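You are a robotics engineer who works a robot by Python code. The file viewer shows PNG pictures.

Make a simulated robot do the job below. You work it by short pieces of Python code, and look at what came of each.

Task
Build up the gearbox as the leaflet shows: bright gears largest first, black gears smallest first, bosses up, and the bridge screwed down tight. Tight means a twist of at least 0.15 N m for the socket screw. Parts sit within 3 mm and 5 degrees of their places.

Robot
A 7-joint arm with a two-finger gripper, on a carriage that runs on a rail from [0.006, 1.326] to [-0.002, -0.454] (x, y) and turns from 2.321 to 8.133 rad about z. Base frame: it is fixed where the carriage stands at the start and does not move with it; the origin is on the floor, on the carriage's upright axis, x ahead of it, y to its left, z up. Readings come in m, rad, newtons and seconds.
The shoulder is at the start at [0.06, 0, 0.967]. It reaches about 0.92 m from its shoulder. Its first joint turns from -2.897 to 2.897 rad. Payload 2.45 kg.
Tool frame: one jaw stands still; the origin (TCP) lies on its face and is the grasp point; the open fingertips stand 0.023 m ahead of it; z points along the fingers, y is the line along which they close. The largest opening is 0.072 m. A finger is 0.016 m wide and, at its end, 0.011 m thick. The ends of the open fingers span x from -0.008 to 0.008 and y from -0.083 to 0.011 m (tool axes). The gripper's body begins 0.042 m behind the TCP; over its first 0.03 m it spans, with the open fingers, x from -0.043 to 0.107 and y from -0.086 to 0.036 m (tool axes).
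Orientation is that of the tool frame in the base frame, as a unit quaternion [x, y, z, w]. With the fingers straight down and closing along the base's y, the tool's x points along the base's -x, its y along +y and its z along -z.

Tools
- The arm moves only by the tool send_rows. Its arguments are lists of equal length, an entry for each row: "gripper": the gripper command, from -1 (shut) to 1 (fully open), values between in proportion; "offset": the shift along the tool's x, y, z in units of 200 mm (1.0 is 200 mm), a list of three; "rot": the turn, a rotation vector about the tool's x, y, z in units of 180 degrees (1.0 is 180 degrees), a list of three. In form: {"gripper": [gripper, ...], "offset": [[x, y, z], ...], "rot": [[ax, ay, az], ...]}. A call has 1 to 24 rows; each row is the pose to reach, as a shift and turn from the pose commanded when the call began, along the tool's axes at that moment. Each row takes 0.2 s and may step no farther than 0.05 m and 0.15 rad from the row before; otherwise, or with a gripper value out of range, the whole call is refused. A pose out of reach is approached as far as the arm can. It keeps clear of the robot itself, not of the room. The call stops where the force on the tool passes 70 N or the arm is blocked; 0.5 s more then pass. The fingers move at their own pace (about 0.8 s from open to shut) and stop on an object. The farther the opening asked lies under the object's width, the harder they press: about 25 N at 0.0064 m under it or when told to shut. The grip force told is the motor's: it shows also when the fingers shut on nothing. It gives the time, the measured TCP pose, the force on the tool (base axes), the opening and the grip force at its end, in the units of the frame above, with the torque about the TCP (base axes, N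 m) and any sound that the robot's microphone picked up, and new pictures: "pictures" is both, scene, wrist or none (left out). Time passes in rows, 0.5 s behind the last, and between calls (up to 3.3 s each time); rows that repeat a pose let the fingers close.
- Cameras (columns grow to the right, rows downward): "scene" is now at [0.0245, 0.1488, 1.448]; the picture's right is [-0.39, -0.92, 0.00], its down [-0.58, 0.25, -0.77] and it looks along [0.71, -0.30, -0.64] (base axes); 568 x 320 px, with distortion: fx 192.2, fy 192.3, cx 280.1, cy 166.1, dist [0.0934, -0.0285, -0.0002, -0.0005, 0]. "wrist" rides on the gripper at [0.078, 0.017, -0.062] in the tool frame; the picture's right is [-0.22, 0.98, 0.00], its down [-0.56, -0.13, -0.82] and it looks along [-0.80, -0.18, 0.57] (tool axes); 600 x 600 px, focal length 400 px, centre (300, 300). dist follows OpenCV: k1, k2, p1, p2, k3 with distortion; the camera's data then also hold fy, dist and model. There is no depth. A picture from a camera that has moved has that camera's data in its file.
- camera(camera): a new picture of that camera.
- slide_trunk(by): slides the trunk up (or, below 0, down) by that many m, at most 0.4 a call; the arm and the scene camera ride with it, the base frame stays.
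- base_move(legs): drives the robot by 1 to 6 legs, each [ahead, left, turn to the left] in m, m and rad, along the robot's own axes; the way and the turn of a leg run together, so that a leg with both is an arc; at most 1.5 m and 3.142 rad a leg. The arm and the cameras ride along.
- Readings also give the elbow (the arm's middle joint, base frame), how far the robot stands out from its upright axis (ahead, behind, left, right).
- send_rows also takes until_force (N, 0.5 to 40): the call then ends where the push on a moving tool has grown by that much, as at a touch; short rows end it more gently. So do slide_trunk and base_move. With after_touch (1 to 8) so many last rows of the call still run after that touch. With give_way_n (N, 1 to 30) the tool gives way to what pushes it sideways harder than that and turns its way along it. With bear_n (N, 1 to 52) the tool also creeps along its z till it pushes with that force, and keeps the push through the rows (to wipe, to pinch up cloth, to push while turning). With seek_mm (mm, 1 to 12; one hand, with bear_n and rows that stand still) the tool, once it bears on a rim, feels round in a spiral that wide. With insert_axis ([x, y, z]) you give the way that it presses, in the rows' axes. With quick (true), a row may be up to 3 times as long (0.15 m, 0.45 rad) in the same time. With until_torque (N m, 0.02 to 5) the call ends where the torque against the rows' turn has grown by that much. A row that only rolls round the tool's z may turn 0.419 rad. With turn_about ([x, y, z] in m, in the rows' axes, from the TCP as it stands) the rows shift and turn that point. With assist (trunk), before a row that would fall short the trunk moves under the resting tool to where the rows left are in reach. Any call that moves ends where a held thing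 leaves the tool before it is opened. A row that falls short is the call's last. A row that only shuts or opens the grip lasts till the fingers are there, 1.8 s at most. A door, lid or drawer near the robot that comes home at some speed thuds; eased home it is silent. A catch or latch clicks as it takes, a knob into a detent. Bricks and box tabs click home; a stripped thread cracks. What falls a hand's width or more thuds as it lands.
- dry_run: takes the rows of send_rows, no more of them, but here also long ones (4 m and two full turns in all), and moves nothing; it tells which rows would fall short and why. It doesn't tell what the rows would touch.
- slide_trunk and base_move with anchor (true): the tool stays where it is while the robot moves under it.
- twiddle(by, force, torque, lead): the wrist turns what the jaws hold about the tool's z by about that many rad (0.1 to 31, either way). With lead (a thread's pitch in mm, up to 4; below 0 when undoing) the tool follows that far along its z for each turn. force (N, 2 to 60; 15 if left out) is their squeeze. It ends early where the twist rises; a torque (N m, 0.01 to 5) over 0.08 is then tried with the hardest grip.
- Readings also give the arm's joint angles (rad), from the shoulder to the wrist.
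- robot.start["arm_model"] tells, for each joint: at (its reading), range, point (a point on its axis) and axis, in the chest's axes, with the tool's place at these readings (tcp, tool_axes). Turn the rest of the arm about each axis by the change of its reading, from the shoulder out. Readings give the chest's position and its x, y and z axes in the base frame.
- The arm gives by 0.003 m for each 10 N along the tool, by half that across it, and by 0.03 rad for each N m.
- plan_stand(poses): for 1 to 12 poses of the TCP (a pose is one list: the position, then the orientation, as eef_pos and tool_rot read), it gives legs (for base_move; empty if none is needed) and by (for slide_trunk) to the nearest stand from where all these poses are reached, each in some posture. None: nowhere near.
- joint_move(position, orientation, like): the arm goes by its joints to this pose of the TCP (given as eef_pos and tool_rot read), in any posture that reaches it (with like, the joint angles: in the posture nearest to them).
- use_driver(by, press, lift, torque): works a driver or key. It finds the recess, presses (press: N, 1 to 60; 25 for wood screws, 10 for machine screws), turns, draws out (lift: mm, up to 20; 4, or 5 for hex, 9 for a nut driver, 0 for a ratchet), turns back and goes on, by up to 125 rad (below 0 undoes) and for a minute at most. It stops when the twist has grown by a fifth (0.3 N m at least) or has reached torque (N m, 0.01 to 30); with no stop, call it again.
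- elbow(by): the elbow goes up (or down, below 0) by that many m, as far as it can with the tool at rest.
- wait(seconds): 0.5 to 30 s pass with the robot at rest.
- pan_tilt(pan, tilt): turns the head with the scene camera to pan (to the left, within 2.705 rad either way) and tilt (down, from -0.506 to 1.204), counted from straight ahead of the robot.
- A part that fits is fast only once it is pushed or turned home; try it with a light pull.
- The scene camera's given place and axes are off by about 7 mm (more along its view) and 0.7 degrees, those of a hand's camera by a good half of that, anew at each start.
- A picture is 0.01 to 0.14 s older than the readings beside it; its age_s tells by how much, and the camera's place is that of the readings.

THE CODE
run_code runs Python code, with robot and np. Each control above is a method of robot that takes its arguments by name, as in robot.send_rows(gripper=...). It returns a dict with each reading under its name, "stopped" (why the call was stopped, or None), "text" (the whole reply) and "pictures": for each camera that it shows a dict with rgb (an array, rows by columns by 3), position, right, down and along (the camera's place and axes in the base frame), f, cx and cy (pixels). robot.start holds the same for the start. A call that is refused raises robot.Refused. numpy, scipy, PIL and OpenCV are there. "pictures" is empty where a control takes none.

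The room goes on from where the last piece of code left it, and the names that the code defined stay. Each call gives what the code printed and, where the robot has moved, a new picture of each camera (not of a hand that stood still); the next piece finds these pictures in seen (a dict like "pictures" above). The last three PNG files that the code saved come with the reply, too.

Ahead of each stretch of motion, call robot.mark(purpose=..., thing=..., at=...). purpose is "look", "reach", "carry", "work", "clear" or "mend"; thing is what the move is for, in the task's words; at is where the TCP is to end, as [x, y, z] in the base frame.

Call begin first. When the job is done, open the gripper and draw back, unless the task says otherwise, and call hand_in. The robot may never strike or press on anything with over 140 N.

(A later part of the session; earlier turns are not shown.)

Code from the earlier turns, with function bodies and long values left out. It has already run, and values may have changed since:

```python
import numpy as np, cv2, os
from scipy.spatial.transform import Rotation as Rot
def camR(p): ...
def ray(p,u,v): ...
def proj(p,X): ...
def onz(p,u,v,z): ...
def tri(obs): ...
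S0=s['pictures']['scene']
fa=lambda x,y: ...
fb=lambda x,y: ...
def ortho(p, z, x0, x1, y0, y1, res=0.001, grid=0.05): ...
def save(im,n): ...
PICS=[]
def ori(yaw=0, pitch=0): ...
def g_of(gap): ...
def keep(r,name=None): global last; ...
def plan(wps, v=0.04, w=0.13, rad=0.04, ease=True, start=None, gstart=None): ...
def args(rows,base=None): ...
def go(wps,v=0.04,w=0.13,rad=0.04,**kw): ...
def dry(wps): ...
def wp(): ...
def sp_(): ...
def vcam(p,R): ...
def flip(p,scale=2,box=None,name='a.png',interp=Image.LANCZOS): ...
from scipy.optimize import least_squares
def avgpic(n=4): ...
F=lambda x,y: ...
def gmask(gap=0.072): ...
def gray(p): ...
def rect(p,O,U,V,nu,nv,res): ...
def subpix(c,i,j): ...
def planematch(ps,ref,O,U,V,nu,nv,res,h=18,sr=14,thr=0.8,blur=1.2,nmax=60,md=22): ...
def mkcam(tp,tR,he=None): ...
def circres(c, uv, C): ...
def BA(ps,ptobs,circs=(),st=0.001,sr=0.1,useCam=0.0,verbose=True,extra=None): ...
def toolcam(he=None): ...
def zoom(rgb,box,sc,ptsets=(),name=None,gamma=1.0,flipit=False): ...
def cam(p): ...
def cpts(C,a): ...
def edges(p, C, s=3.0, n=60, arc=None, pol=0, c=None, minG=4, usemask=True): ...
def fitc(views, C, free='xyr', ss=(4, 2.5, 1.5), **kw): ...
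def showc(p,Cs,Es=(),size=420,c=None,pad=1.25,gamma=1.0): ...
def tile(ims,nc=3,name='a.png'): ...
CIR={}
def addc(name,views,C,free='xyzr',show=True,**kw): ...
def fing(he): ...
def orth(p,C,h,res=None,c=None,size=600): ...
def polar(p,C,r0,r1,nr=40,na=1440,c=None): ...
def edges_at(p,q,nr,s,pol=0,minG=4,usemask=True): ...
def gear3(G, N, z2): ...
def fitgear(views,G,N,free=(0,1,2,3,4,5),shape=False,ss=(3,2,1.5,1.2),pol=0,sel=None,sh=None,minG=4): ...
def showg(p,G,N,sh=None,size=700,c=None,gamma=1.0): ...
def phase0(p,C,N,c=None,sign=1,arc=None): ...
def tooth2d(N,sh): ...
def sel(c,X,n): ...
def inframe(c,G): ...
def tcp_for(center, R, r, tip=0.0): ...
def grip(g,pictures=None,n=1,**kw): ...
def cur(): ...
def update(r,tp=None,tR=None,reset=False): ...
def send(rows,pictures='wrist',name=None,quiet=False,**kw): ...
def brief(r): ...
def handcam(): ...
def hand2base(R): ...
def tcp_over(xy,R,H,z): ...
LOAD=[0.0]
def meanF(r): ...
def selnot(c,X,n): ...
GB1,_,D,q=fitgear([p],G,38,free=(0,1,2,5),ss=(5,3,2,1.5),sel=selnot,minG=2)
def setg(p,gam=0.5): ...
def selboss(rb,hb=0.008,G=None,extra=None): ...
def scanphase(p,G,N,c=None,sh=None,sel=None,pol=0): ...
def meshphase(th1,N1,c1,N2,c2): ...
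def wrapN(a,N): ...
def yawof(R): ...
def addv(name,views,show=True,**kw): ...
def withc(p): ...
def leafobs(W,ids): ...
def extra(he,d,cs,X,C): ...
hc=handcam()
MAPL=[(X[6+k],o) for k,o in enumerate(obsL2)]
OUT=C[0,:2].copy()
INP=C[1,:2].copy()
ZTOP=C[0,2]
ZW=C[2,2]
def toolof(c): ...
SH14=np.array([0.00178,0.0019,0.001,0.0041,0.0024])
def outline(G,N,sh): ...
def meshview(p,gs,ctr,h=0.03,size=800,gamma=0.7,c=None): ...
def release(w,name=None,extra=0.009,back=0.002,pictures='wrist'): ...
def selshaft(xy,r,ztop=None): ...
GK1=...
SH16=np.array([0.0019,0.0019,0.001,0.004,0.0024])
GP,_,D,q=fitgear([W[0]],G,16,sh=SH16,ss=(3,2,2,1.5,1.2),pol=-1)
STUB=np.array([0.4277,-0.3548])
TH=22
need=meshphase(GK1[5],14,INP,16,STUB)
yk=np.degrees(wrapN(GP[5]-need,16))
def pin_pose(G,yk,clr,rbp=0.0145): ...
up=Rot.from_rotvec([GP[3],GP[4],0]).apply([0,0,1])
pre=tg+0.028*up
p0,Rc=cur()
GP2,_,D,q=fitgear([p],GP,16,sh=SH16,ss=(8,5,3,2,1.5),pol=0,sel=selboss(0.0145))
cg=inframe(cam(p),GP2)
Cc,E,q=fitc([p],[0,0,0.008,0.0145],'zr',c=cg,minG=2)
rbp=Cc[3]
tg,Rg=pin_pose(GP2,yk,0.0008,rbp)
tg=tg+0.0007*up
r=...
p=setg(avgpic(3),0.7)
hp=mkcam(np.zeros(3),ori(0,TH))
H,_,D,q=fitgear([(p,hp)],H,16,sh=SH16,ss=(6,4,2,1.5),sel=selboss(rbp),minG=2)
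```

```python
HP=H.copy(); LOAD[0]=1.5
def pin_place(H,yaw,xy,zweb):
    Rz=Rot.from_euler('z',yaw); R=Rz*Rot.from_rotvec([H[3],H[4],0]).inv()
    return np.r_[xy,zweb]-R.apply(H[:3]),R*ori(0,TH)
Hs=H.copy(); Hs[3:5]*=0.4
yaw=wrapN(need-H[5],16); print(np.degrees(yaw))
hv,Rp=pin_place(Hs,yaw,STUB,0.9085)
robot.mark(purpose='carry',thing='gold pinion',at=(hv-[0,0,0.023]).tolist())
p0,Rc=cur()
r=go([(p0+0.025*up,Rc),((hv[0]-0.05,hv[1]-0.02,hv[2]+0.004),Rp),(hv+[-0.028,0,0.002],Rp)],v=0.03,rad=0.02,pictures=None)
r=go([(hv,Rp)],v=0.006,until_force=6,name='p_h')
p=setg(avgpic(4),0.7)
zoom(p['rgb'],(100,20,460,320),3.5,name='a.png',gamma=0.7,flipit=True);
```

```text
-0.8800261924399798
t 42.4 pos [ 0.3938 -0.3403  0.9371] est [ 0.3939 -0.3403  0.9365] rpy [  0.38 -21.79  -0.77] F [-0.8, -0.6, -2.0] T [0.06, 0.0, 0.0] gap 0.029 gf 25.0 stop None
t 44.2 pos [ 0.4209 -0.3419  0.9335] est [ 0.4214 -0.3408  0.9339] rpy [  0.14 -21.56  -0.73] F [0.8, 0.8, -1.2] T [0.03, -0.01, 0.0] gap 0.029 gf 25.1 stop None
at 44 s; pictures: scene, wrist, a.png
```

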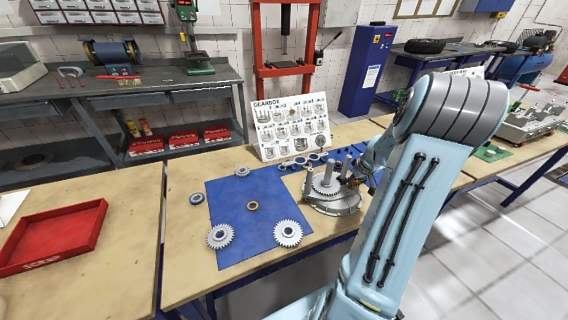

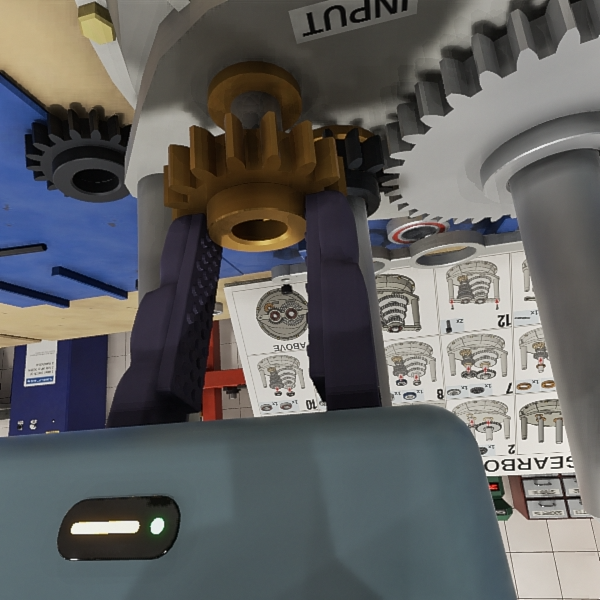

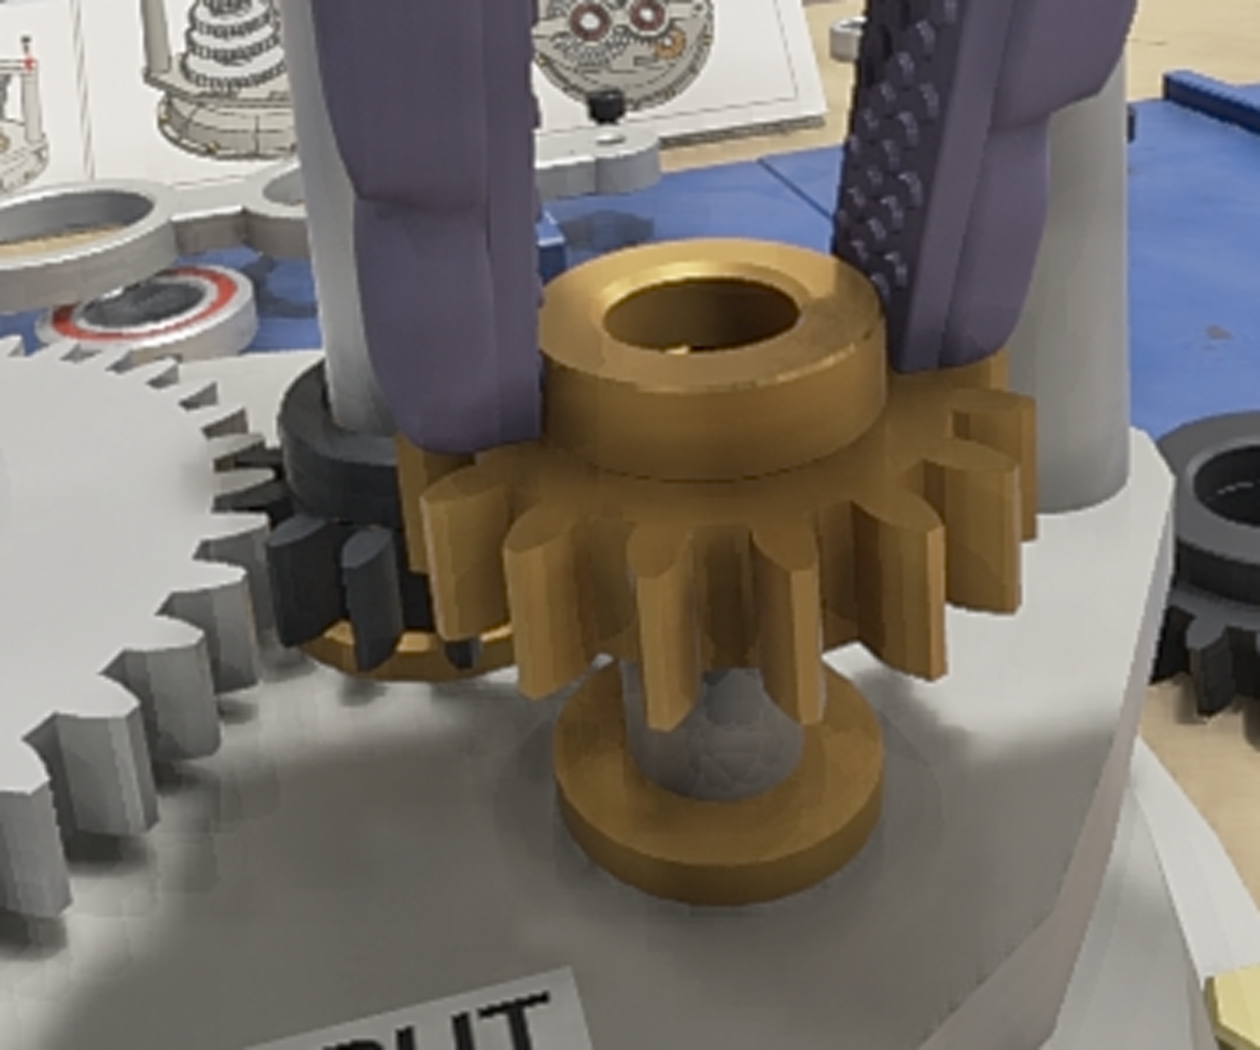

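```python
tp,tR=toolof(cam(p))
Cw,E,q=fitc([p],[*STUB,ZW,0.015],'xyzr',ss=(2,1.5,1.2),arc=(-120,120),minG=1.5); print(Cw,q)
Cw,E,q=fitc([p],[*STUB,ZW,0.015],'xyr',ss=(2,1.5,1.2),arc=(-120,120),minG=1.5); print(Cw,q)
Cs,E2,q=fitc([p],[*Cw[:3],0.0075],'r',ss=(3,2,1.2),arc=(-80,80),minG=1.5); print(Cs,q)
Gp=np.r_[tp+(tR*ori(0,TH).inv()).apply(HP[:3]),0,0,HP[5]+yaw]
Gp,_,D,q=fitgear([p],Gp,16,sh=SH16,ss=(4,2,1.5),sel=selboss(rbp),minG=1.5); print(Gp,np.degrees(Gp[3:]),q)
Cb,E3,q=fitc([p],[*Gp[:2],Gp[2]+0.008,0.0146],'xyz',ss=(3,2,1.5),minG=1.5); print(Cb,q)
Ga,_,D,q=fitgear([p],np.r_[OUT,0.885,0,0,GB1[5]],38,free=(0,1,2,5),ss=(3,2,1.5),minG=2,sel=lambda c,X,n:(X[:,1]<-0.27)); print(Ga,np.degrees(Ga[3:]),q)
tile([showc(p,[Cw,Cs],E+E2,size=600,gamma=0.7),showg(p,Gp,16,SH16,size=600,gamma=0.7),showc(p,[Cb],E3,size=600,gamma=0.7),showg(p,GK1,14,SH14,size=600,gamma=0.6)],2)
```

```text
[ 2.9185 -1.0536 -1.2531  0.3659] (60, 0.08)
[ 0.4287 -0.3543  0.8729  0.0149] (60, 0.07)
[ 0.4287 -0.3543  0.8729  0.008 ] (60, 0.11)
[ 0.4271 -0.3553  0.9081 -0.0099 -0.0071 -0.082 ] [-0.5648 -0.4072 -4.6981] (46, 0.22)
[ 0.4256 -0.3547  0.9169  0.0146] (29, 0.19)
[ 0.4695 -0.2571  0.8854  0.      0.     -0.0816] [ 0.      0.     -4.6749] (127, 0.21)
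at 44 s; pictures: a.png
```

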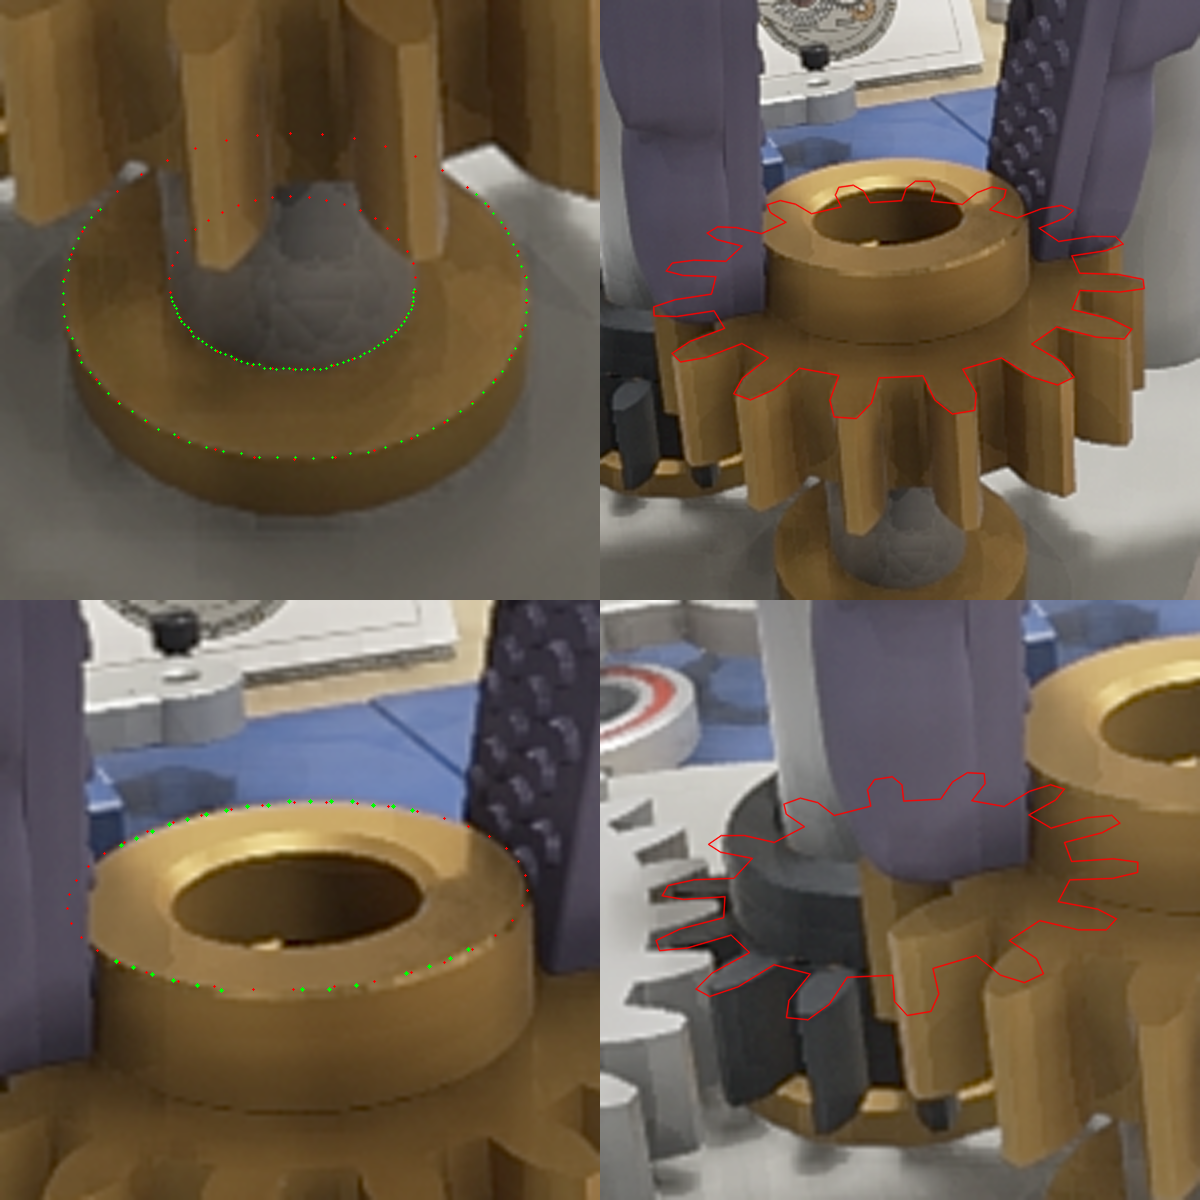

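```python
p0,Rc=cur(); dxy=np.array([0.0019,0.0007,0])
rows=plan([(p0+dxy+[0,0,-0.002],Rp),(p0+dxy+[0,0,-0.0232],Rp)],v=0.003,ease=False,rad=0.001)
r=send(rows+[rows[-1]]*2,until_force=6,name='p_in')
p=setg(avgpic(3),0.7)
zoom(p['rgb'],(100,20,460,320),3.5,name='a.png',gamma=0.7,flipit=True);
```

```text
t 46.8 pos [ 0.4218 -0.3399  0.9118] est [ 0.4219 -0.3395  0.911 ] rpy [  0.28 -21.09  -0.87] F [-1.7, 0.4, 0.4] T [-0.04, -0.01, -0.02] gap 0.029 gf 24.9 stop stopped in row 11: the force on the tool changed by as much as was asked; the commanded pose now lies on the row's line, as far along as the tool got
   | mean force: [-2.76, 0.85, 0.6]
   | stopped in row 11: the force on the tool changed by as much as was asked; the commanded pose now lies on the row's line, as far along as the tool got
at 47 s; pictures: scene, wrist, a.png
```

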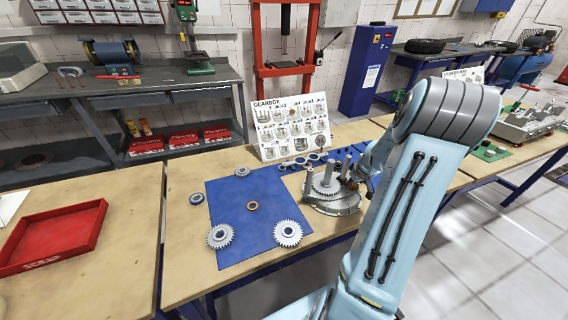

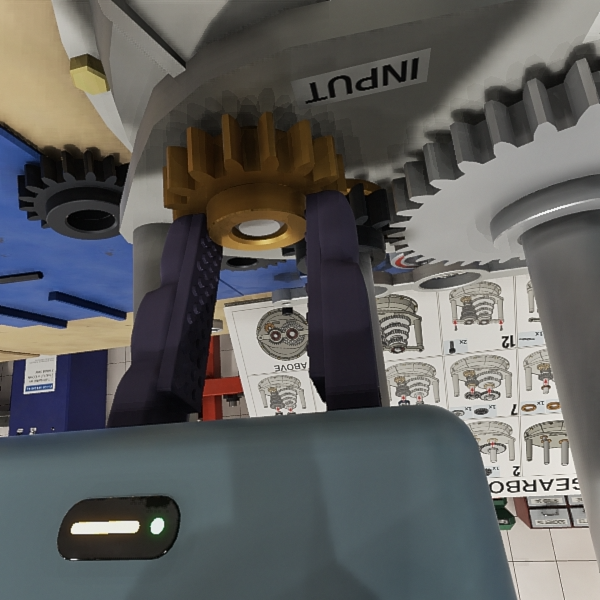

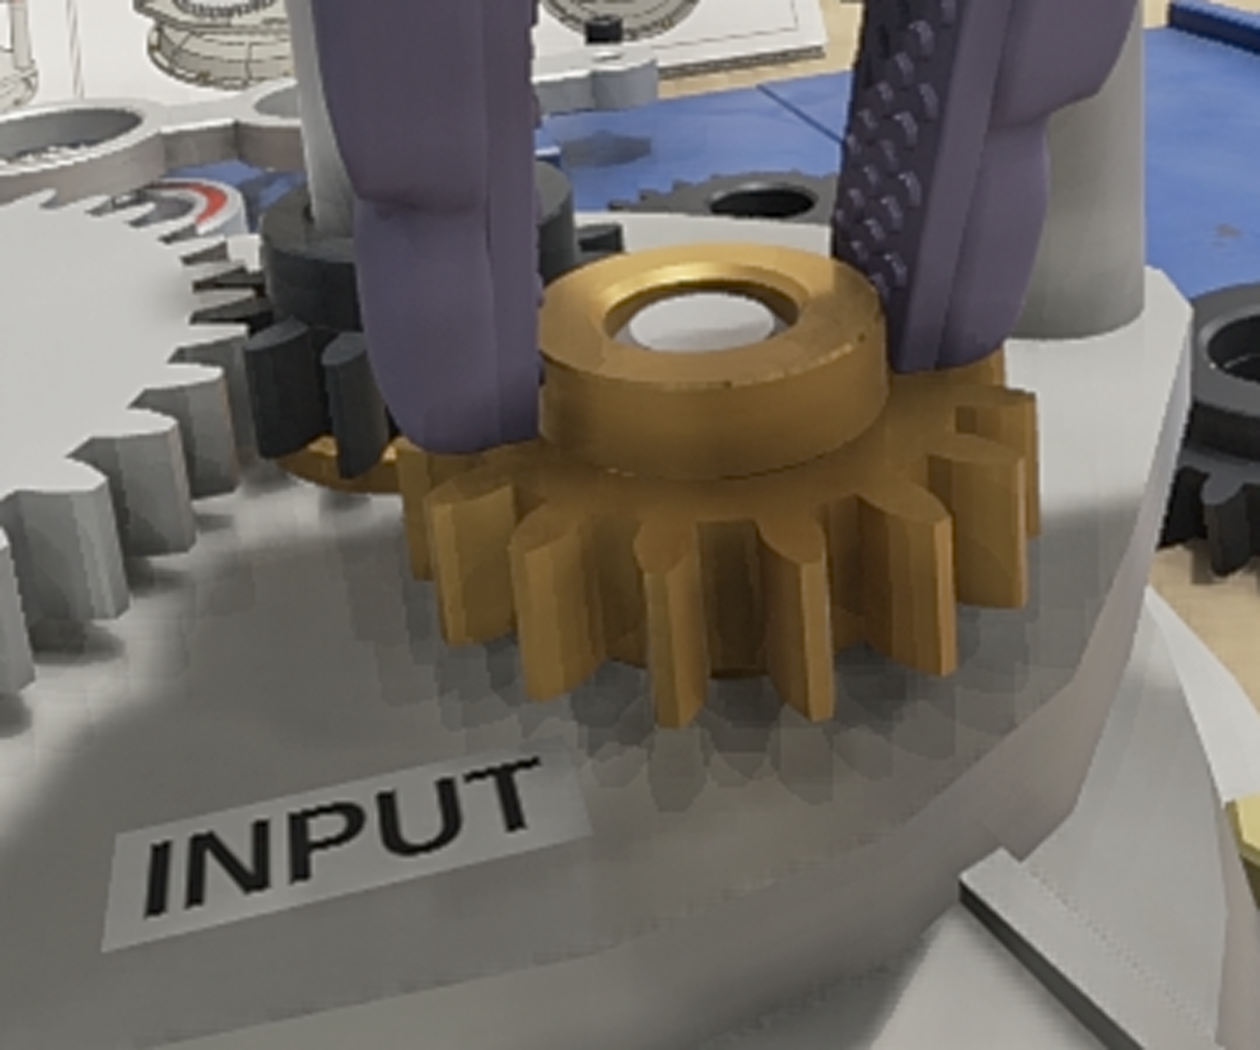

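```python
robot.mark(purpose='clear',thing='gold pinion',at=[0.39,-0.338,0.98])
r=release(0.029,'p_rel',extra=0.008,back=0.0015)
W=[p for p in PICS if p['cam']=='wrist' and p['name']]
SC=[p for p in PICS if p['cam']=='scene']
sc=dict(S0); sc['rgb']=np.mean([robot.camera(camera='scene')['pictures']['scene']['rgb'].astype(float) for i in range(4)],0).astype(np.uint8); sc['c']=robot.camera(camera='scene')['pictures']['scene']; SCA=sc
ims=[orth(sc,[0.668,0.258,0.836],0.045,size=400),orth(W[0],[0.375,-0.825,0.836],0.045,size=400),orth(W[6],[0.375,-0.825,0.836],0.045,size=400),
 orth(W[1],[0.835,-0.56,0.836],0.045,size=400),orth(W[2],[0.835,-0.56,0.836],0.045,size=400),orth(W[3],[0.685,-0.16,0.84],0.045,size=400),
 orth(sc,[0.53,0.052,0.832],0.045,size=400),orth(W[10],[0.39,-0.522,0.832],0.045,size=400),orth(W[12],[0.685,-0.16,0.84],0.045,size=400)]
tile(ims,3)
```

```text
t 47.8 pos [ 0.4227 -0.3395  0.9119] est [ 0.4223 -0.3385  0.9117] rpy [  0.28 -21.09  -0.87] F [0.0, -0.9, 0.9] T [0.01, 0.01, -0.02] gap 0.0365 gf 0.0 stop None
at 48 s; pictures: scene, wrist, a.png
```

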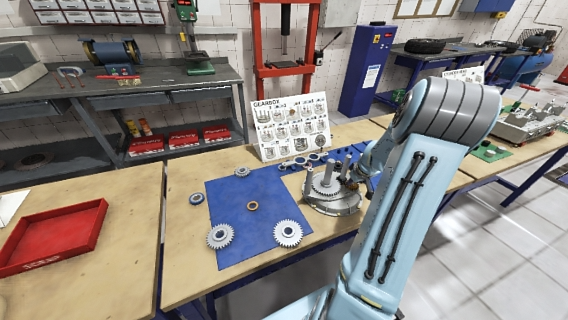

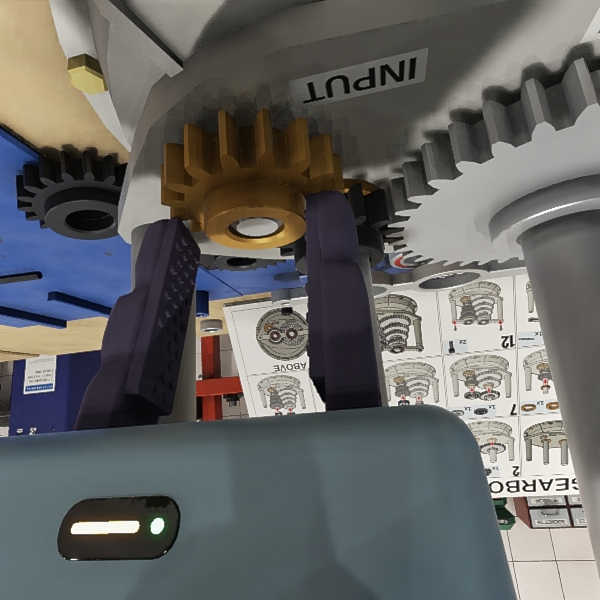

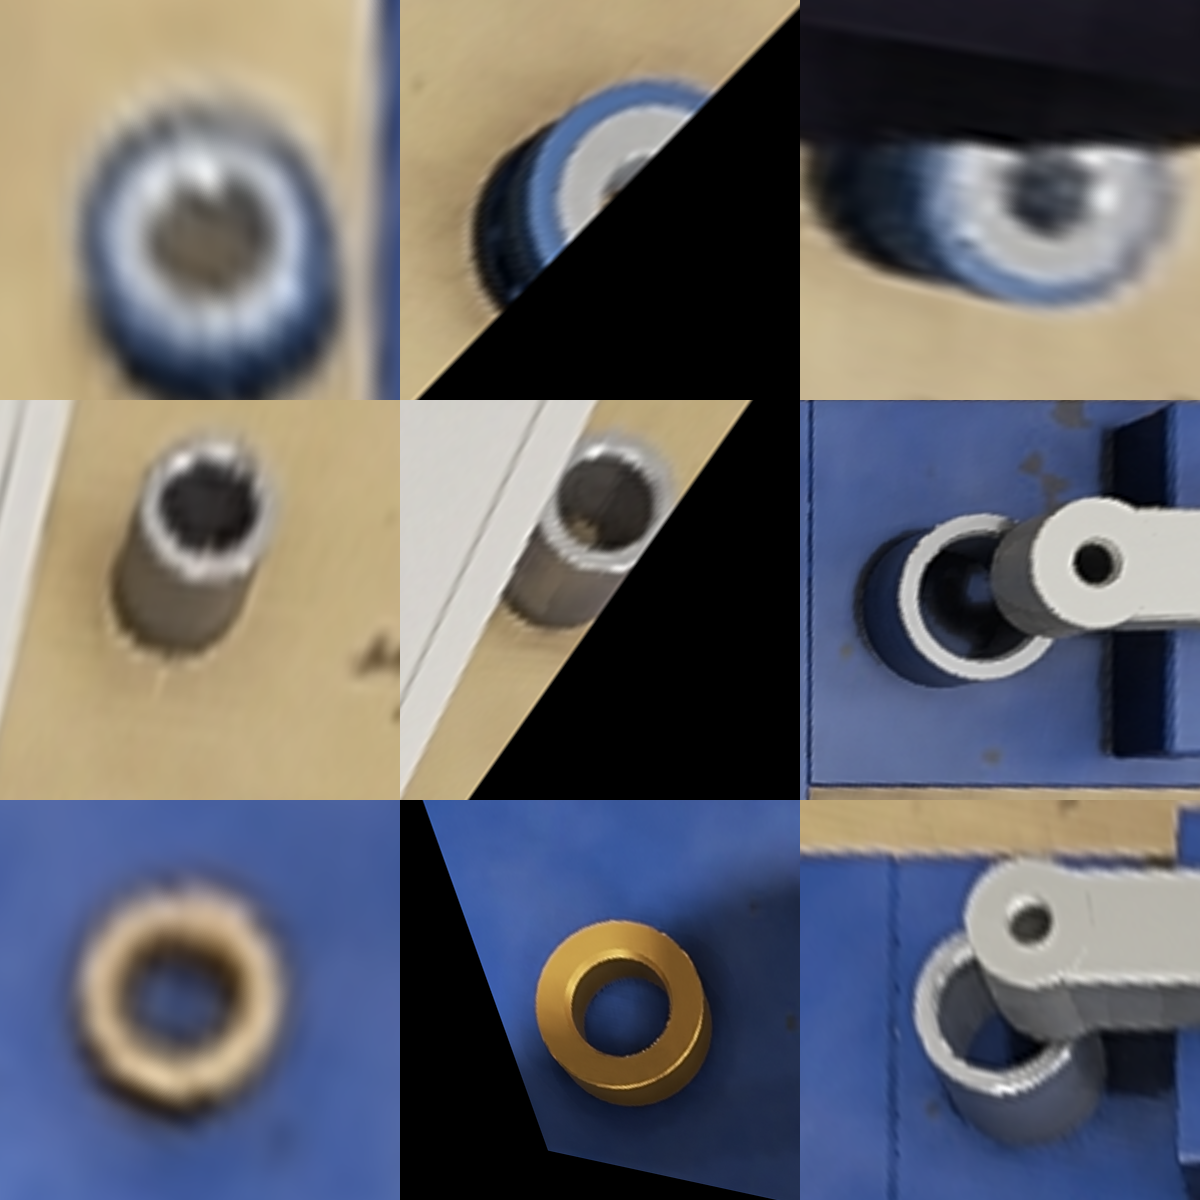

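```python
Cw2,E,q=fitc([W[10],W[0]],[0.3885,-0.518,0.832,0.019],'xyzr',ss=(4,2,1.5),arc=(70,290)); print('washer in',Cw2,q)
Csp,E,q=fitc([W[1],W[2],W[0]],[0.8564,-0.5616,0.836,0.0115],'xyzr',ss=(2,1.5),pol=1); print('spacer in',Csp,q)
TR=tri([(cam(W[2]),*G_(1242,73)) if False else (cam(W[2]),599-((1242+.5)/2.6-.5+40),599-((73+.5)/2.6-.5+180)),(cam(W[12]),0,0)][:1]+[(cam(W[1]),*F(706,366))]) if False else None
Xl=np.array([x for x,o in MAPL]); ml=Xl.mean(0); nl=np.linalg.svd(Xl-ml)[2][2]
def onplane(c,u,v,m,n): o,d=ray(c,u,v); return o+d*((m-o)@n)/(d@n)
G26=lambda x,y:(599-((x+.5)/2.6-.5+40),599-((y+.5)/2.6-.5+180))
LC=[onplane(cam(W[2]),*G26(*xy),ml,nl) for xy in[(107,154),(1242,73),(1422,994),(48,1063)]]; print(np.array(LC),nl)
sp=[((803,403),[*OUT,ZTOP]),((893,378),[*INP,ZTOP]),((964,373),[0.4672,-0.4079,0.991]),((1069,420),CIR['bearS'][0][:3]),((1088,541),Cw2[:3]),((591,516),[0.5672,-0.134,0.8445]),
 ((403,107),LC[0]),((775,57),LC[1]),((806,331),LC[2]),((465,410),LC[3]),((651,400),CIR['brbig'][0][:3]),((571,417),CIR['brLh'][0][:3]),((1172,512),[0.3768,-0.6137,0.844])]
def corr(c,x):
    d=dict(c); M=camR(c); d['position']=np.array(c['position'])+M@x[:3]; M=M@Rot.from_rotvec(x[3:]).as_matrix(); d['right'],d['down'],d['along']=M.T; return d
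f=lambda x:np.r_[np.concatenate([proj(corr(S0,x),np.array(X))[0]-fa(*uv) for uv,X in sp])/0.3,x[:3]/0.006,x[3:]/0.012]
sol=least_squares(f,np.zeros(6),loss='soft_l1'); SX=sol.x; print(SX,np.abs(sol.fun[:-6]*0.3).mean())
S0c=corr(S0,SX)
for k,(uv,z) in dict(blueO=((133,584),0.836),washO=((412,626),0.832),b2=((592,752),0.844),b3=((248,768),0.844),b4=((361,446),0.842)).items(): print(k,onz(S0c,*fa(*uv),z))
```

```text
washer in [ 0.3888 -0.5218  0.8353  0.0151] (63, 0.48)
spacer in [ 0.8594 -0.5631  0.8337  0.0109] (148, 0.15)
[[ 0.9198 -0.0886  1.0851]
 [ 0.9181 -0.5082  1.0849]
 [ 0.7699 -0.5076  0.8248]
 [ 0.7714 -0.0882  0.8247]] [ 0.8689 -0.0032 -0.4951]
[ 0.0022  0.0028  0.003  -0.0039  0.0146 -0.0101] 0.3341236856322266
blueO [0.645  0.2394 0.836 ]
washO [0.5187 0.0445 0.832 ]
b2 [ 0.3558 -0.037   0.844 ]
b3 [0.4364 0.1821 0.844 ]
b4 [0.7378 0.0281 0.842 ]
at 48 s; pictures: none, as the robot has not moved
```

```python
Rk=ori(0); pre=tcp_for([0.645,0.2394,0.834],Rk,0.027+0.004,0.035)
robot.mark(purpose='reach',thing='blue ring for the OUTPUT shaft',at=tcp_for([0.645,0.2394,0.825],Rk,0.027).tolist())
p0,Rc=cur()
r=go([(p0+[-0.012,0,0.03],Rc),((0.385,-0.32,1.0),ori(0,14),g_of(0.045)),((0.43,-0.12,1.07),ori(0,5),g_of(0.06)),(pre+[-0.02,-0.03,0.07],Rk,g_of(0.07)),(pre,Rk,g_of(0.07))],v=0.045,rad=0.04,name='bo_pre')
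p=setg(avgpic(3),0.8)
save(orth(p,[0.645,0.2394,0.834],0.045,size=800),'a.png')
```

```text
t 52.3 pos [0.6461 0.2699 0.8921] est [0.6459 0.2699 0.8924] rpy [ 0.11 -0.11  0.11] F [0.3, -0.3, 0.4] T [0.04, -0.01, 0.01] gap 0.068 gf 0.0 stop None
at 52 s; pictures: scene, wrist, a.png
```

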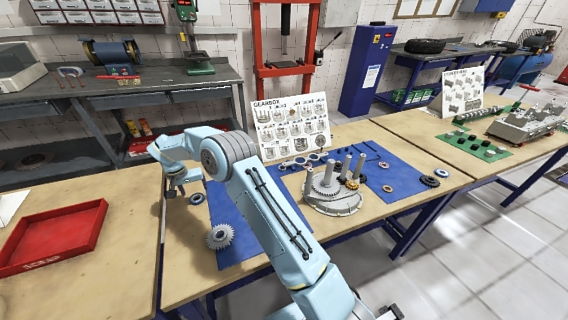

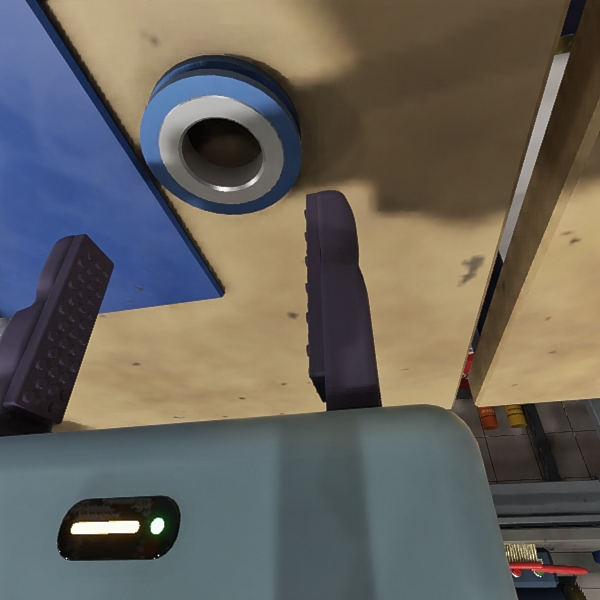

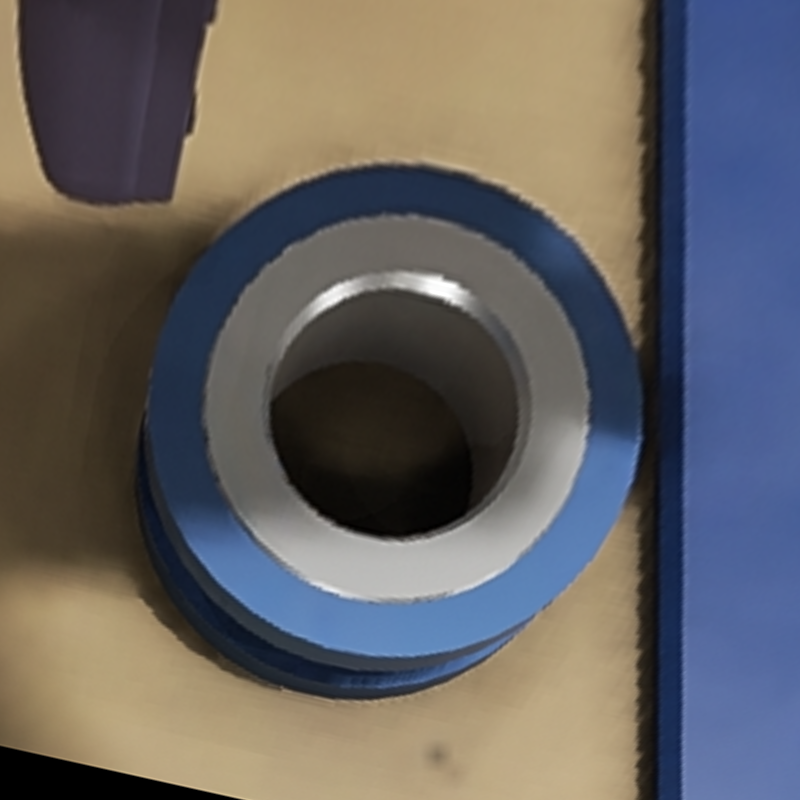

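```python
C1,E1,q=fitc([p],[0.644,0.240,0.834,0.0277],'xyr',ss=(4,2,1.5)); print(C1,q)
C2,E2,q=fitc([p],[0.644,0.240,0.834,0.0217],'zr' if 0 else 'xyr',ss=(4,2,1.5)); print(C2,q)
C3,E3,q=fitc([p],[*C1[:2],0.821,C1[3]],'z',ss=(4,2,1.5),arc=(-60,60),pol=1); print(C3,q)
C4,E4,q=fitc([p],[*C1[:2],0.833,0.0143],'zr',ss=(4,2,1.5),arc=(100,260),pol=1); print(C4,q)
save(showc(p,[C1,C2,C3,C4],E1+E2+E3+E4,size=900,gamma=0.6),'a.png')
```

```text
[0.6439 0.24   0.834  0.0278] (60, 0.14)
[0.6443 0.2398 0.834  0.0216] (60, 0.15)
[0.6439 0.24   0.8213 0.0278] (60, 0.13)
[0.6439 0.24   0.8335 0.0141] (60, 0.14)
at 52 s; pictures: a.png
```

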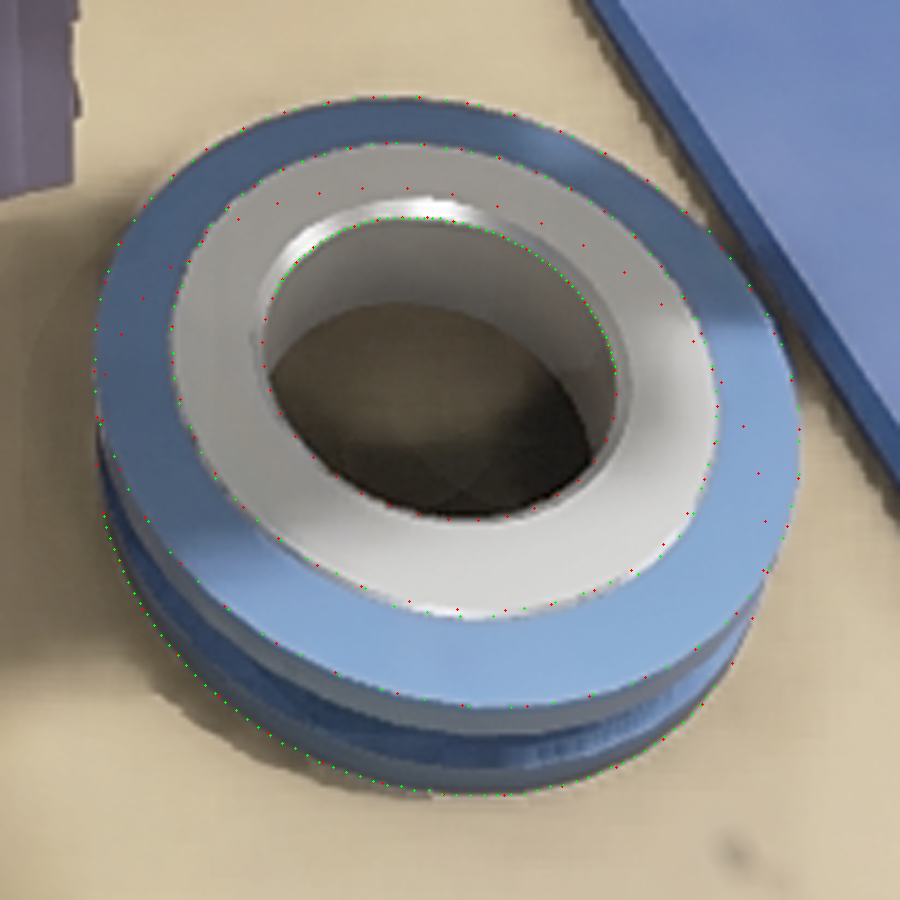

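```python
def pick(center,R,r,tip=0.0,clr=0.001,gap0=None,name=None,g=-1,v=0.012):
    # center: axis point at fingertip level (vision frame: fingertips at 0.024)
    tg=np.array(center[:3])+R.apply([0,r+clr,-0.024-tip]); gap0=gap0 or min(0.072,2*r+0.009)
    rr=go([(tg+R.apply([0,0.0012,-0.014]),R,g_of(gap0+0.002 if gap0<0.07 else gap0)),(tg,R,g_of(gap0))],v=v,rad=0.005,pictures=None)
    if not rr['stopped'] and np.linalg.norm(rr['contact_force'])<8: rr=grip(g,pictures='wrist',name=name)
    return rr
r=pick([0.6444,0.2399,0.826],Rk,0.028,name='bo_g')
p=setg(avgpic(3),0.7)
H,E,q=fitc([p],[0,-0.028,-0.0165,0.028],'xyz',c=hc,ss=(6,3,1.5),minG=2); print(H,q)
H2,E2,q=fitc([p],[*H[:2],H[2]+0.0005,0.0217],'xyr',c=hc,ss=(4,2,1.5),minG=2); print(H2,q)
save(showc(p,[H,H2],E+E2,size=700,c=hc,gamma=0.7),'a.png')
```

```text
t 53.7 pos [0.6446 0.2689 0.8504] est [0.6445 0.2689 0.8502] rpy [-0.23 -0.   -0.34] F [-0.4, 0.1, 0.6] T [0.0, 0.0, -0.02] gap 0.0651 gf 0.1 stop None
t 54.7 pos [0.6446 0.2687 0.8508] est [0.6444 0.2688 0.8504] rpy [-0.11 -0.   -0.34] F [-0.2, -1.4, 0.2] T [-0.01, -0.01, -0.01] gap 0.0535 gf 24.7 stop None
   | mean force: [0.14, -0.4, 0.19]
[ 0.0003 -0.0271 -0.0176  0.028 ] (39, 0.09)
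[ 0.0001 -0.0269 -0.0171  0.022 ] (50, 0.14)
at 55 s; pictures: scene, wrist, a.png
```

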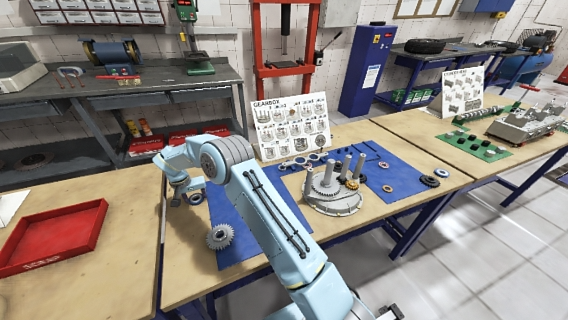

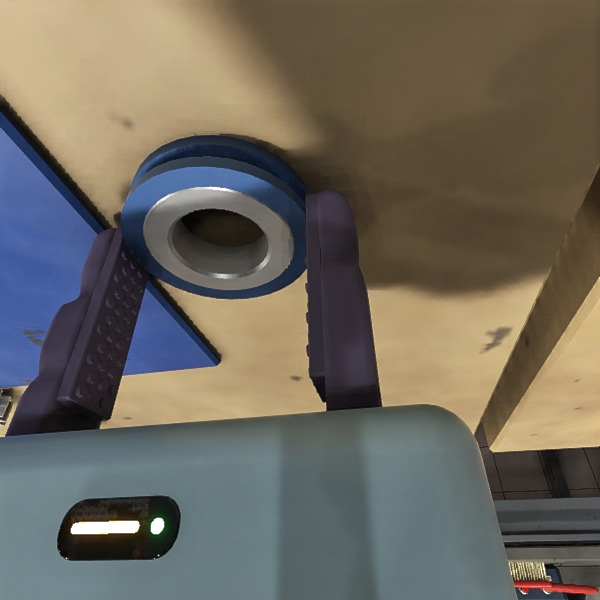

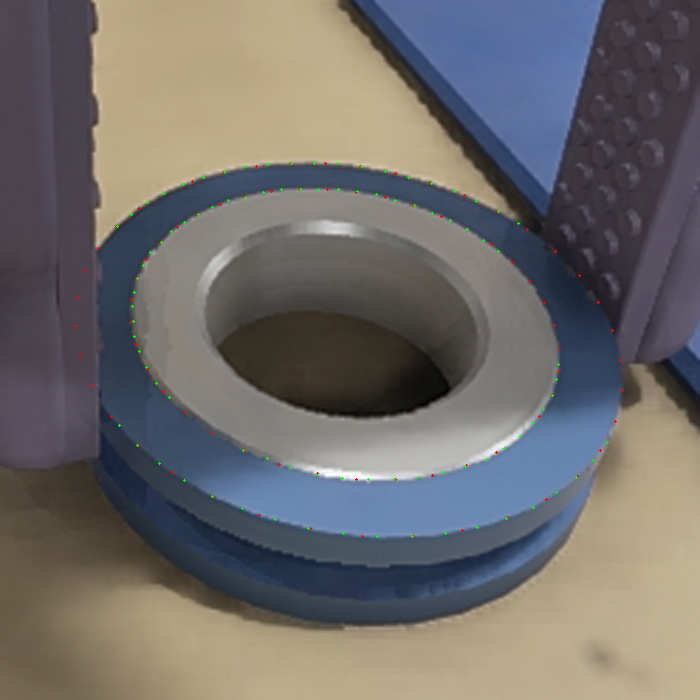

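```python
Rp=ori(0); H=np.array([0.0002,-0.027,-0.0176]); hv=tcp_over(OUT,Rp,H,1.045); LOAD[0]=1.5
robot.mark(purpose='carry',thing='blue ring for the OUTPUT shaft',at=[*hv[:2],0.968])
p0,_=cur()
r=go([(p0+[0,0,0.05],None),((0.53,-0.05,1.075),Rp),(hv+[0,0,0.025],Rp),(hv,Rp)],v=0.045,rad=0.04,name='bo_h')
p=setg(avgpic(3),0.8)
def ringtilt(p,C,c,r2=None,**kw):
    # fit a tilted circle with known radius; returns centre, tilt
    G=np.r_[C[:3],0,0]; 
    for s_ in (4,2,1.5):
        cg=inframe(c,G); e=edges(p,[0,0,0,C[3]],s=s_,c=cg,**kw)
        sol=least_squares(lambda x:circres(inframe(c,x),e,[0,0,0,C[3]]),G,loss='cauchy',f_scale=0.4,x_scale='jac'); G=sol.x
    return G,e,(len(e),round(float(np.median(abs(sol.fun))),2))
def locate(p,which=('outtop','intop','rpost','lpost'),show=True):
    # offset of the map as seen in this picture (seen - map), from the shaft and post tops
    out=[];ims=[]
    for k in which:
        if k not in CIR: continue
        C=CIR[k][0]; uv=proj(cam(p),C[:3])[0]
        if not(15<uv[0]<585 and 15<uv[1]<585) or not gmask(p['gap'])[int(uv[1]),int(uv[0])]: continue
        D,E,q=fitc([p],C,'xy',ss=(7,4,2),minG=2); D2,E,q=fitc([p],D,'xyz',ss=(2,1.5),minG=2)
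        print(k,'xy@z',((D-C)[:2]*1000).round(1),'xyz',((D2-C)[:3]*1000).round(1),q); out.append((D-C)[:2]); ims.append(showc(p,[D2],E,size=300))
    if show and ims: tile(ims,len(ims),'b.png')
    return out
G,e,q=ringtilt(p,[*H,0.028],hc,minG=2); print(G,np.degrees(G[3:]),q)
CIR['lpost']=(np.array([0.4684,-0.172,0.9907,0.0109]),{})
locate(p,('intop','rpost','lpost'));
```

```text
t 58.3 pos [ 0.468  -0.2301  1.0454] est [ 0.4678 -0.2301  1.0454] rpy [ 0.11 -0.    0.34] F [0.3, -0.4, -1.9] T [0.07, 0.0, -0.01] gap 0.0535 gf 24.2 stop None
[ 0.0004 -0.0271 -0.0176  0.0007 -0.0028] [ 0.0421 -0.1583] (36, 0.12)
intop xy@z [-0.4 -1.2] xyz [-0.6 -0.9  0.2] (38, 0.12)
lpost xy@z [-0.4  0.6] xyz [ 1.5  1.7 -2.4] (59, 0.23)
at 58 s; pictures: scene, wrist, b.png
```

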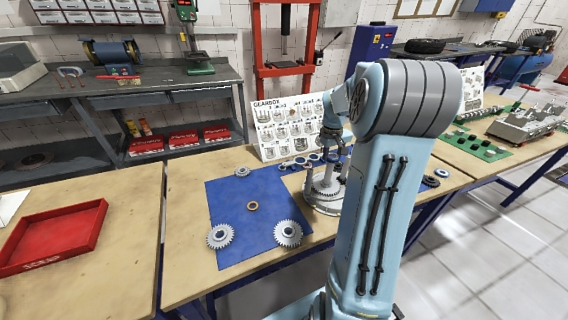

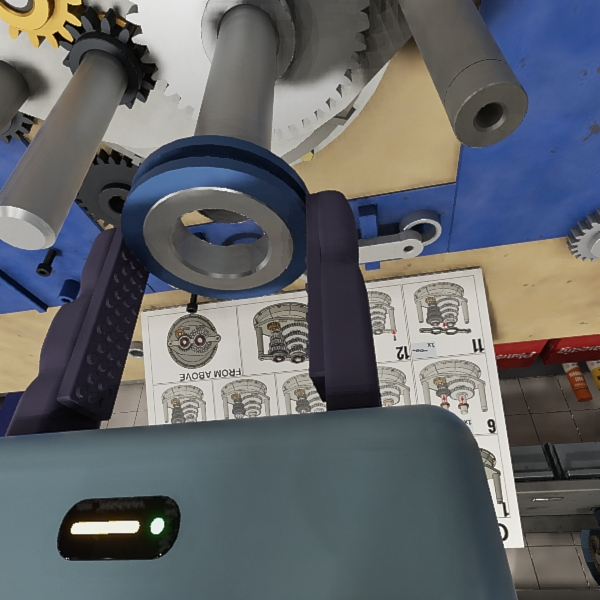

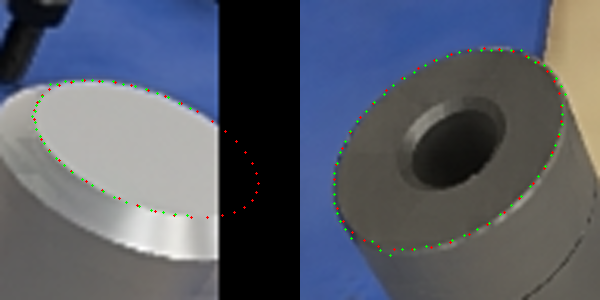

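```python
def insert(xy,R,z1,uf=10,name=None,v=0.005):
    p0,_=cur(); rows=plan([(np.r_[xy,p0[2]-0.004],R),(np.r_[xy,z1],R)],v=v,ease=False,rad=0.002)
    return send(rows+[rows[-1]]*2,until_force=uf,name=name)
r=insert(tcp_over(OUT+[-0.0004,-0.0004],Rp,G,0)[:2],Rp,0.968,name='bo_in')
if not r['stopped'] and np.linalg.norm(meanF(r))<5:
    robot.mark(purpose='clear',thing='blue ring for the OUTPUT shaft',at=[0.468,-0.228,1.05])
    r=release(0.055,'bo_rel')
```

```text
t 62.1 pos [ 0.4686 -0.2306  0.9681] est [ 0.468  -0.2305  0.968 ] rpy [-0.46  0.11 -0.34] F [-1.0, -3.2, -1.4] T [-0.01, 0.06, -0.05] gap 0.0512 gf 24.6 stop None
   | mean force: [-1.55, -2.9, -0.75]
t 63.1 pos [ 0.4682 -0.2278  0.9668] est [ 0.4681 -0.2284  0.9676] rpy [-0.11 -0.   -0.23] F [-0.4, -0.3, 0.7] T [-0.01, 0.01, 0.0] gap 0.0644 gf 0.0 stop None
at 63 s; pictures: scene, wrist
```

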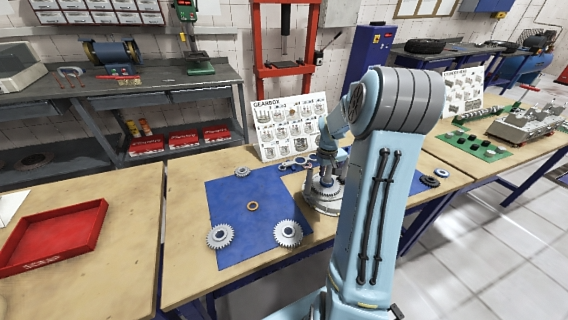

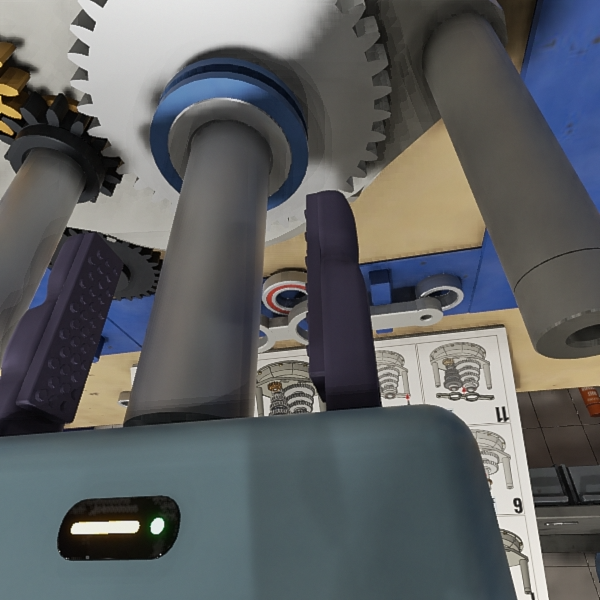

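```python
p=setg(avgpic(3),0.8)
C,E,q=fitc([p],[*OUT,0.9065,0.028],'xyz',ss=(5,3,1.5),arc=(-130,130),minG=2); print(C,q); save(showc(p,[C],E,size=600),'a.png')
SPC=np.array([0.858,-0.5625,0.8345])
def sp_pose(C,yaw,th,r=0.015,clr=0.002,h=0.0095):
    # lowest finger corner h below the ring's top; axis 5 mm from that corner
    R=ori(yaw,th); t=np.radians(th)
    c=np.array([0.008,-r-clr,0.024])+0.005*np.array([-np.cos(t),0,np.sin(t)])+h*np.array([-np.sin(t),0,-np.cos(t)])
    return np.array(C[:3])-R.apply(c),R
for yaw_,th in[(20,28),(25,30),(15,25),(30,30),(10,20)]:
    tg,Rg=sp_pose(SPC,yaw_,th)
    r_=robot.plan_stand(poses=[[*tg.tolist(),*Rg.as_quat().tolist()],[*(tg+Rg.apply([0,0,-0.04])).tolist(),*Rg.as_quat().tolist()]]); print(yaw_,th,tg,r_['text'] if isinstance(r_,dict) else r_)
    cs_=tg+Rg.apply([[-0.043,0.036,-0.042],[-0.043,0.036,-0.072],[0.107,0.036,-0.042],[0.107,-0.02,-0.042]]); print(cs_)
```

```text
[ 0.4686 -0.2569  0.9066  0.028 ] (59, 0.1)
20 28 [ 0.8435 -0.5497  0.8499] legs: None
by: None
[[ 0.8484 -0.5096  0.9072]
 [ 0.8351 -0.5144  0.9337]
 [ 0.7239 -0.5549  0.8368]
 [ 0.7431 -0.6075  0.8368]]
25 30 [ 0.8417 -0.5513  0.8498] legs: None
by: None
[[ 0.8412 -0.5119  0.9077]
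 [ 0.8276 -0.5182  0.9336]
 [ 0.7235 -0.5668  0.8327]
 [ 0.7471 -0.6175  0.8327]]
15 25 [ 0.846  -0.5481  0.8501] legs: None
by: None
[[ 0.8572 -0.5079  0.9064]
 [ 0.8449 -0.5111  0.9336]
 [ 0.7258 -0.543   0.843 ]
 [ 0.7403 -0.5971  0.843 ]]
30 30 [ 0.8408 -0.5528  0.8498] legs: None
by: None
[[ 0.8368 -0.5135  0.9077]
 [ 0.8239 -0.521   0.9336]
 [ 0.7243 -0.5785  0.8327]
 [ 0.7523 -0.627   0.8327]]
10 20 [ 0.8494 -0.5467  0.8503] legs: None
by: None
[[ 0.8688 -0.5068  0.9045]
 [ 0.8587 -0.5086  0.9327]
 [ 0.73   -0.5312  0.8532]
 [ 0.7398 -0.5864  0.8532]]
at 63 s; pictures: scene, wrist, a.png
```

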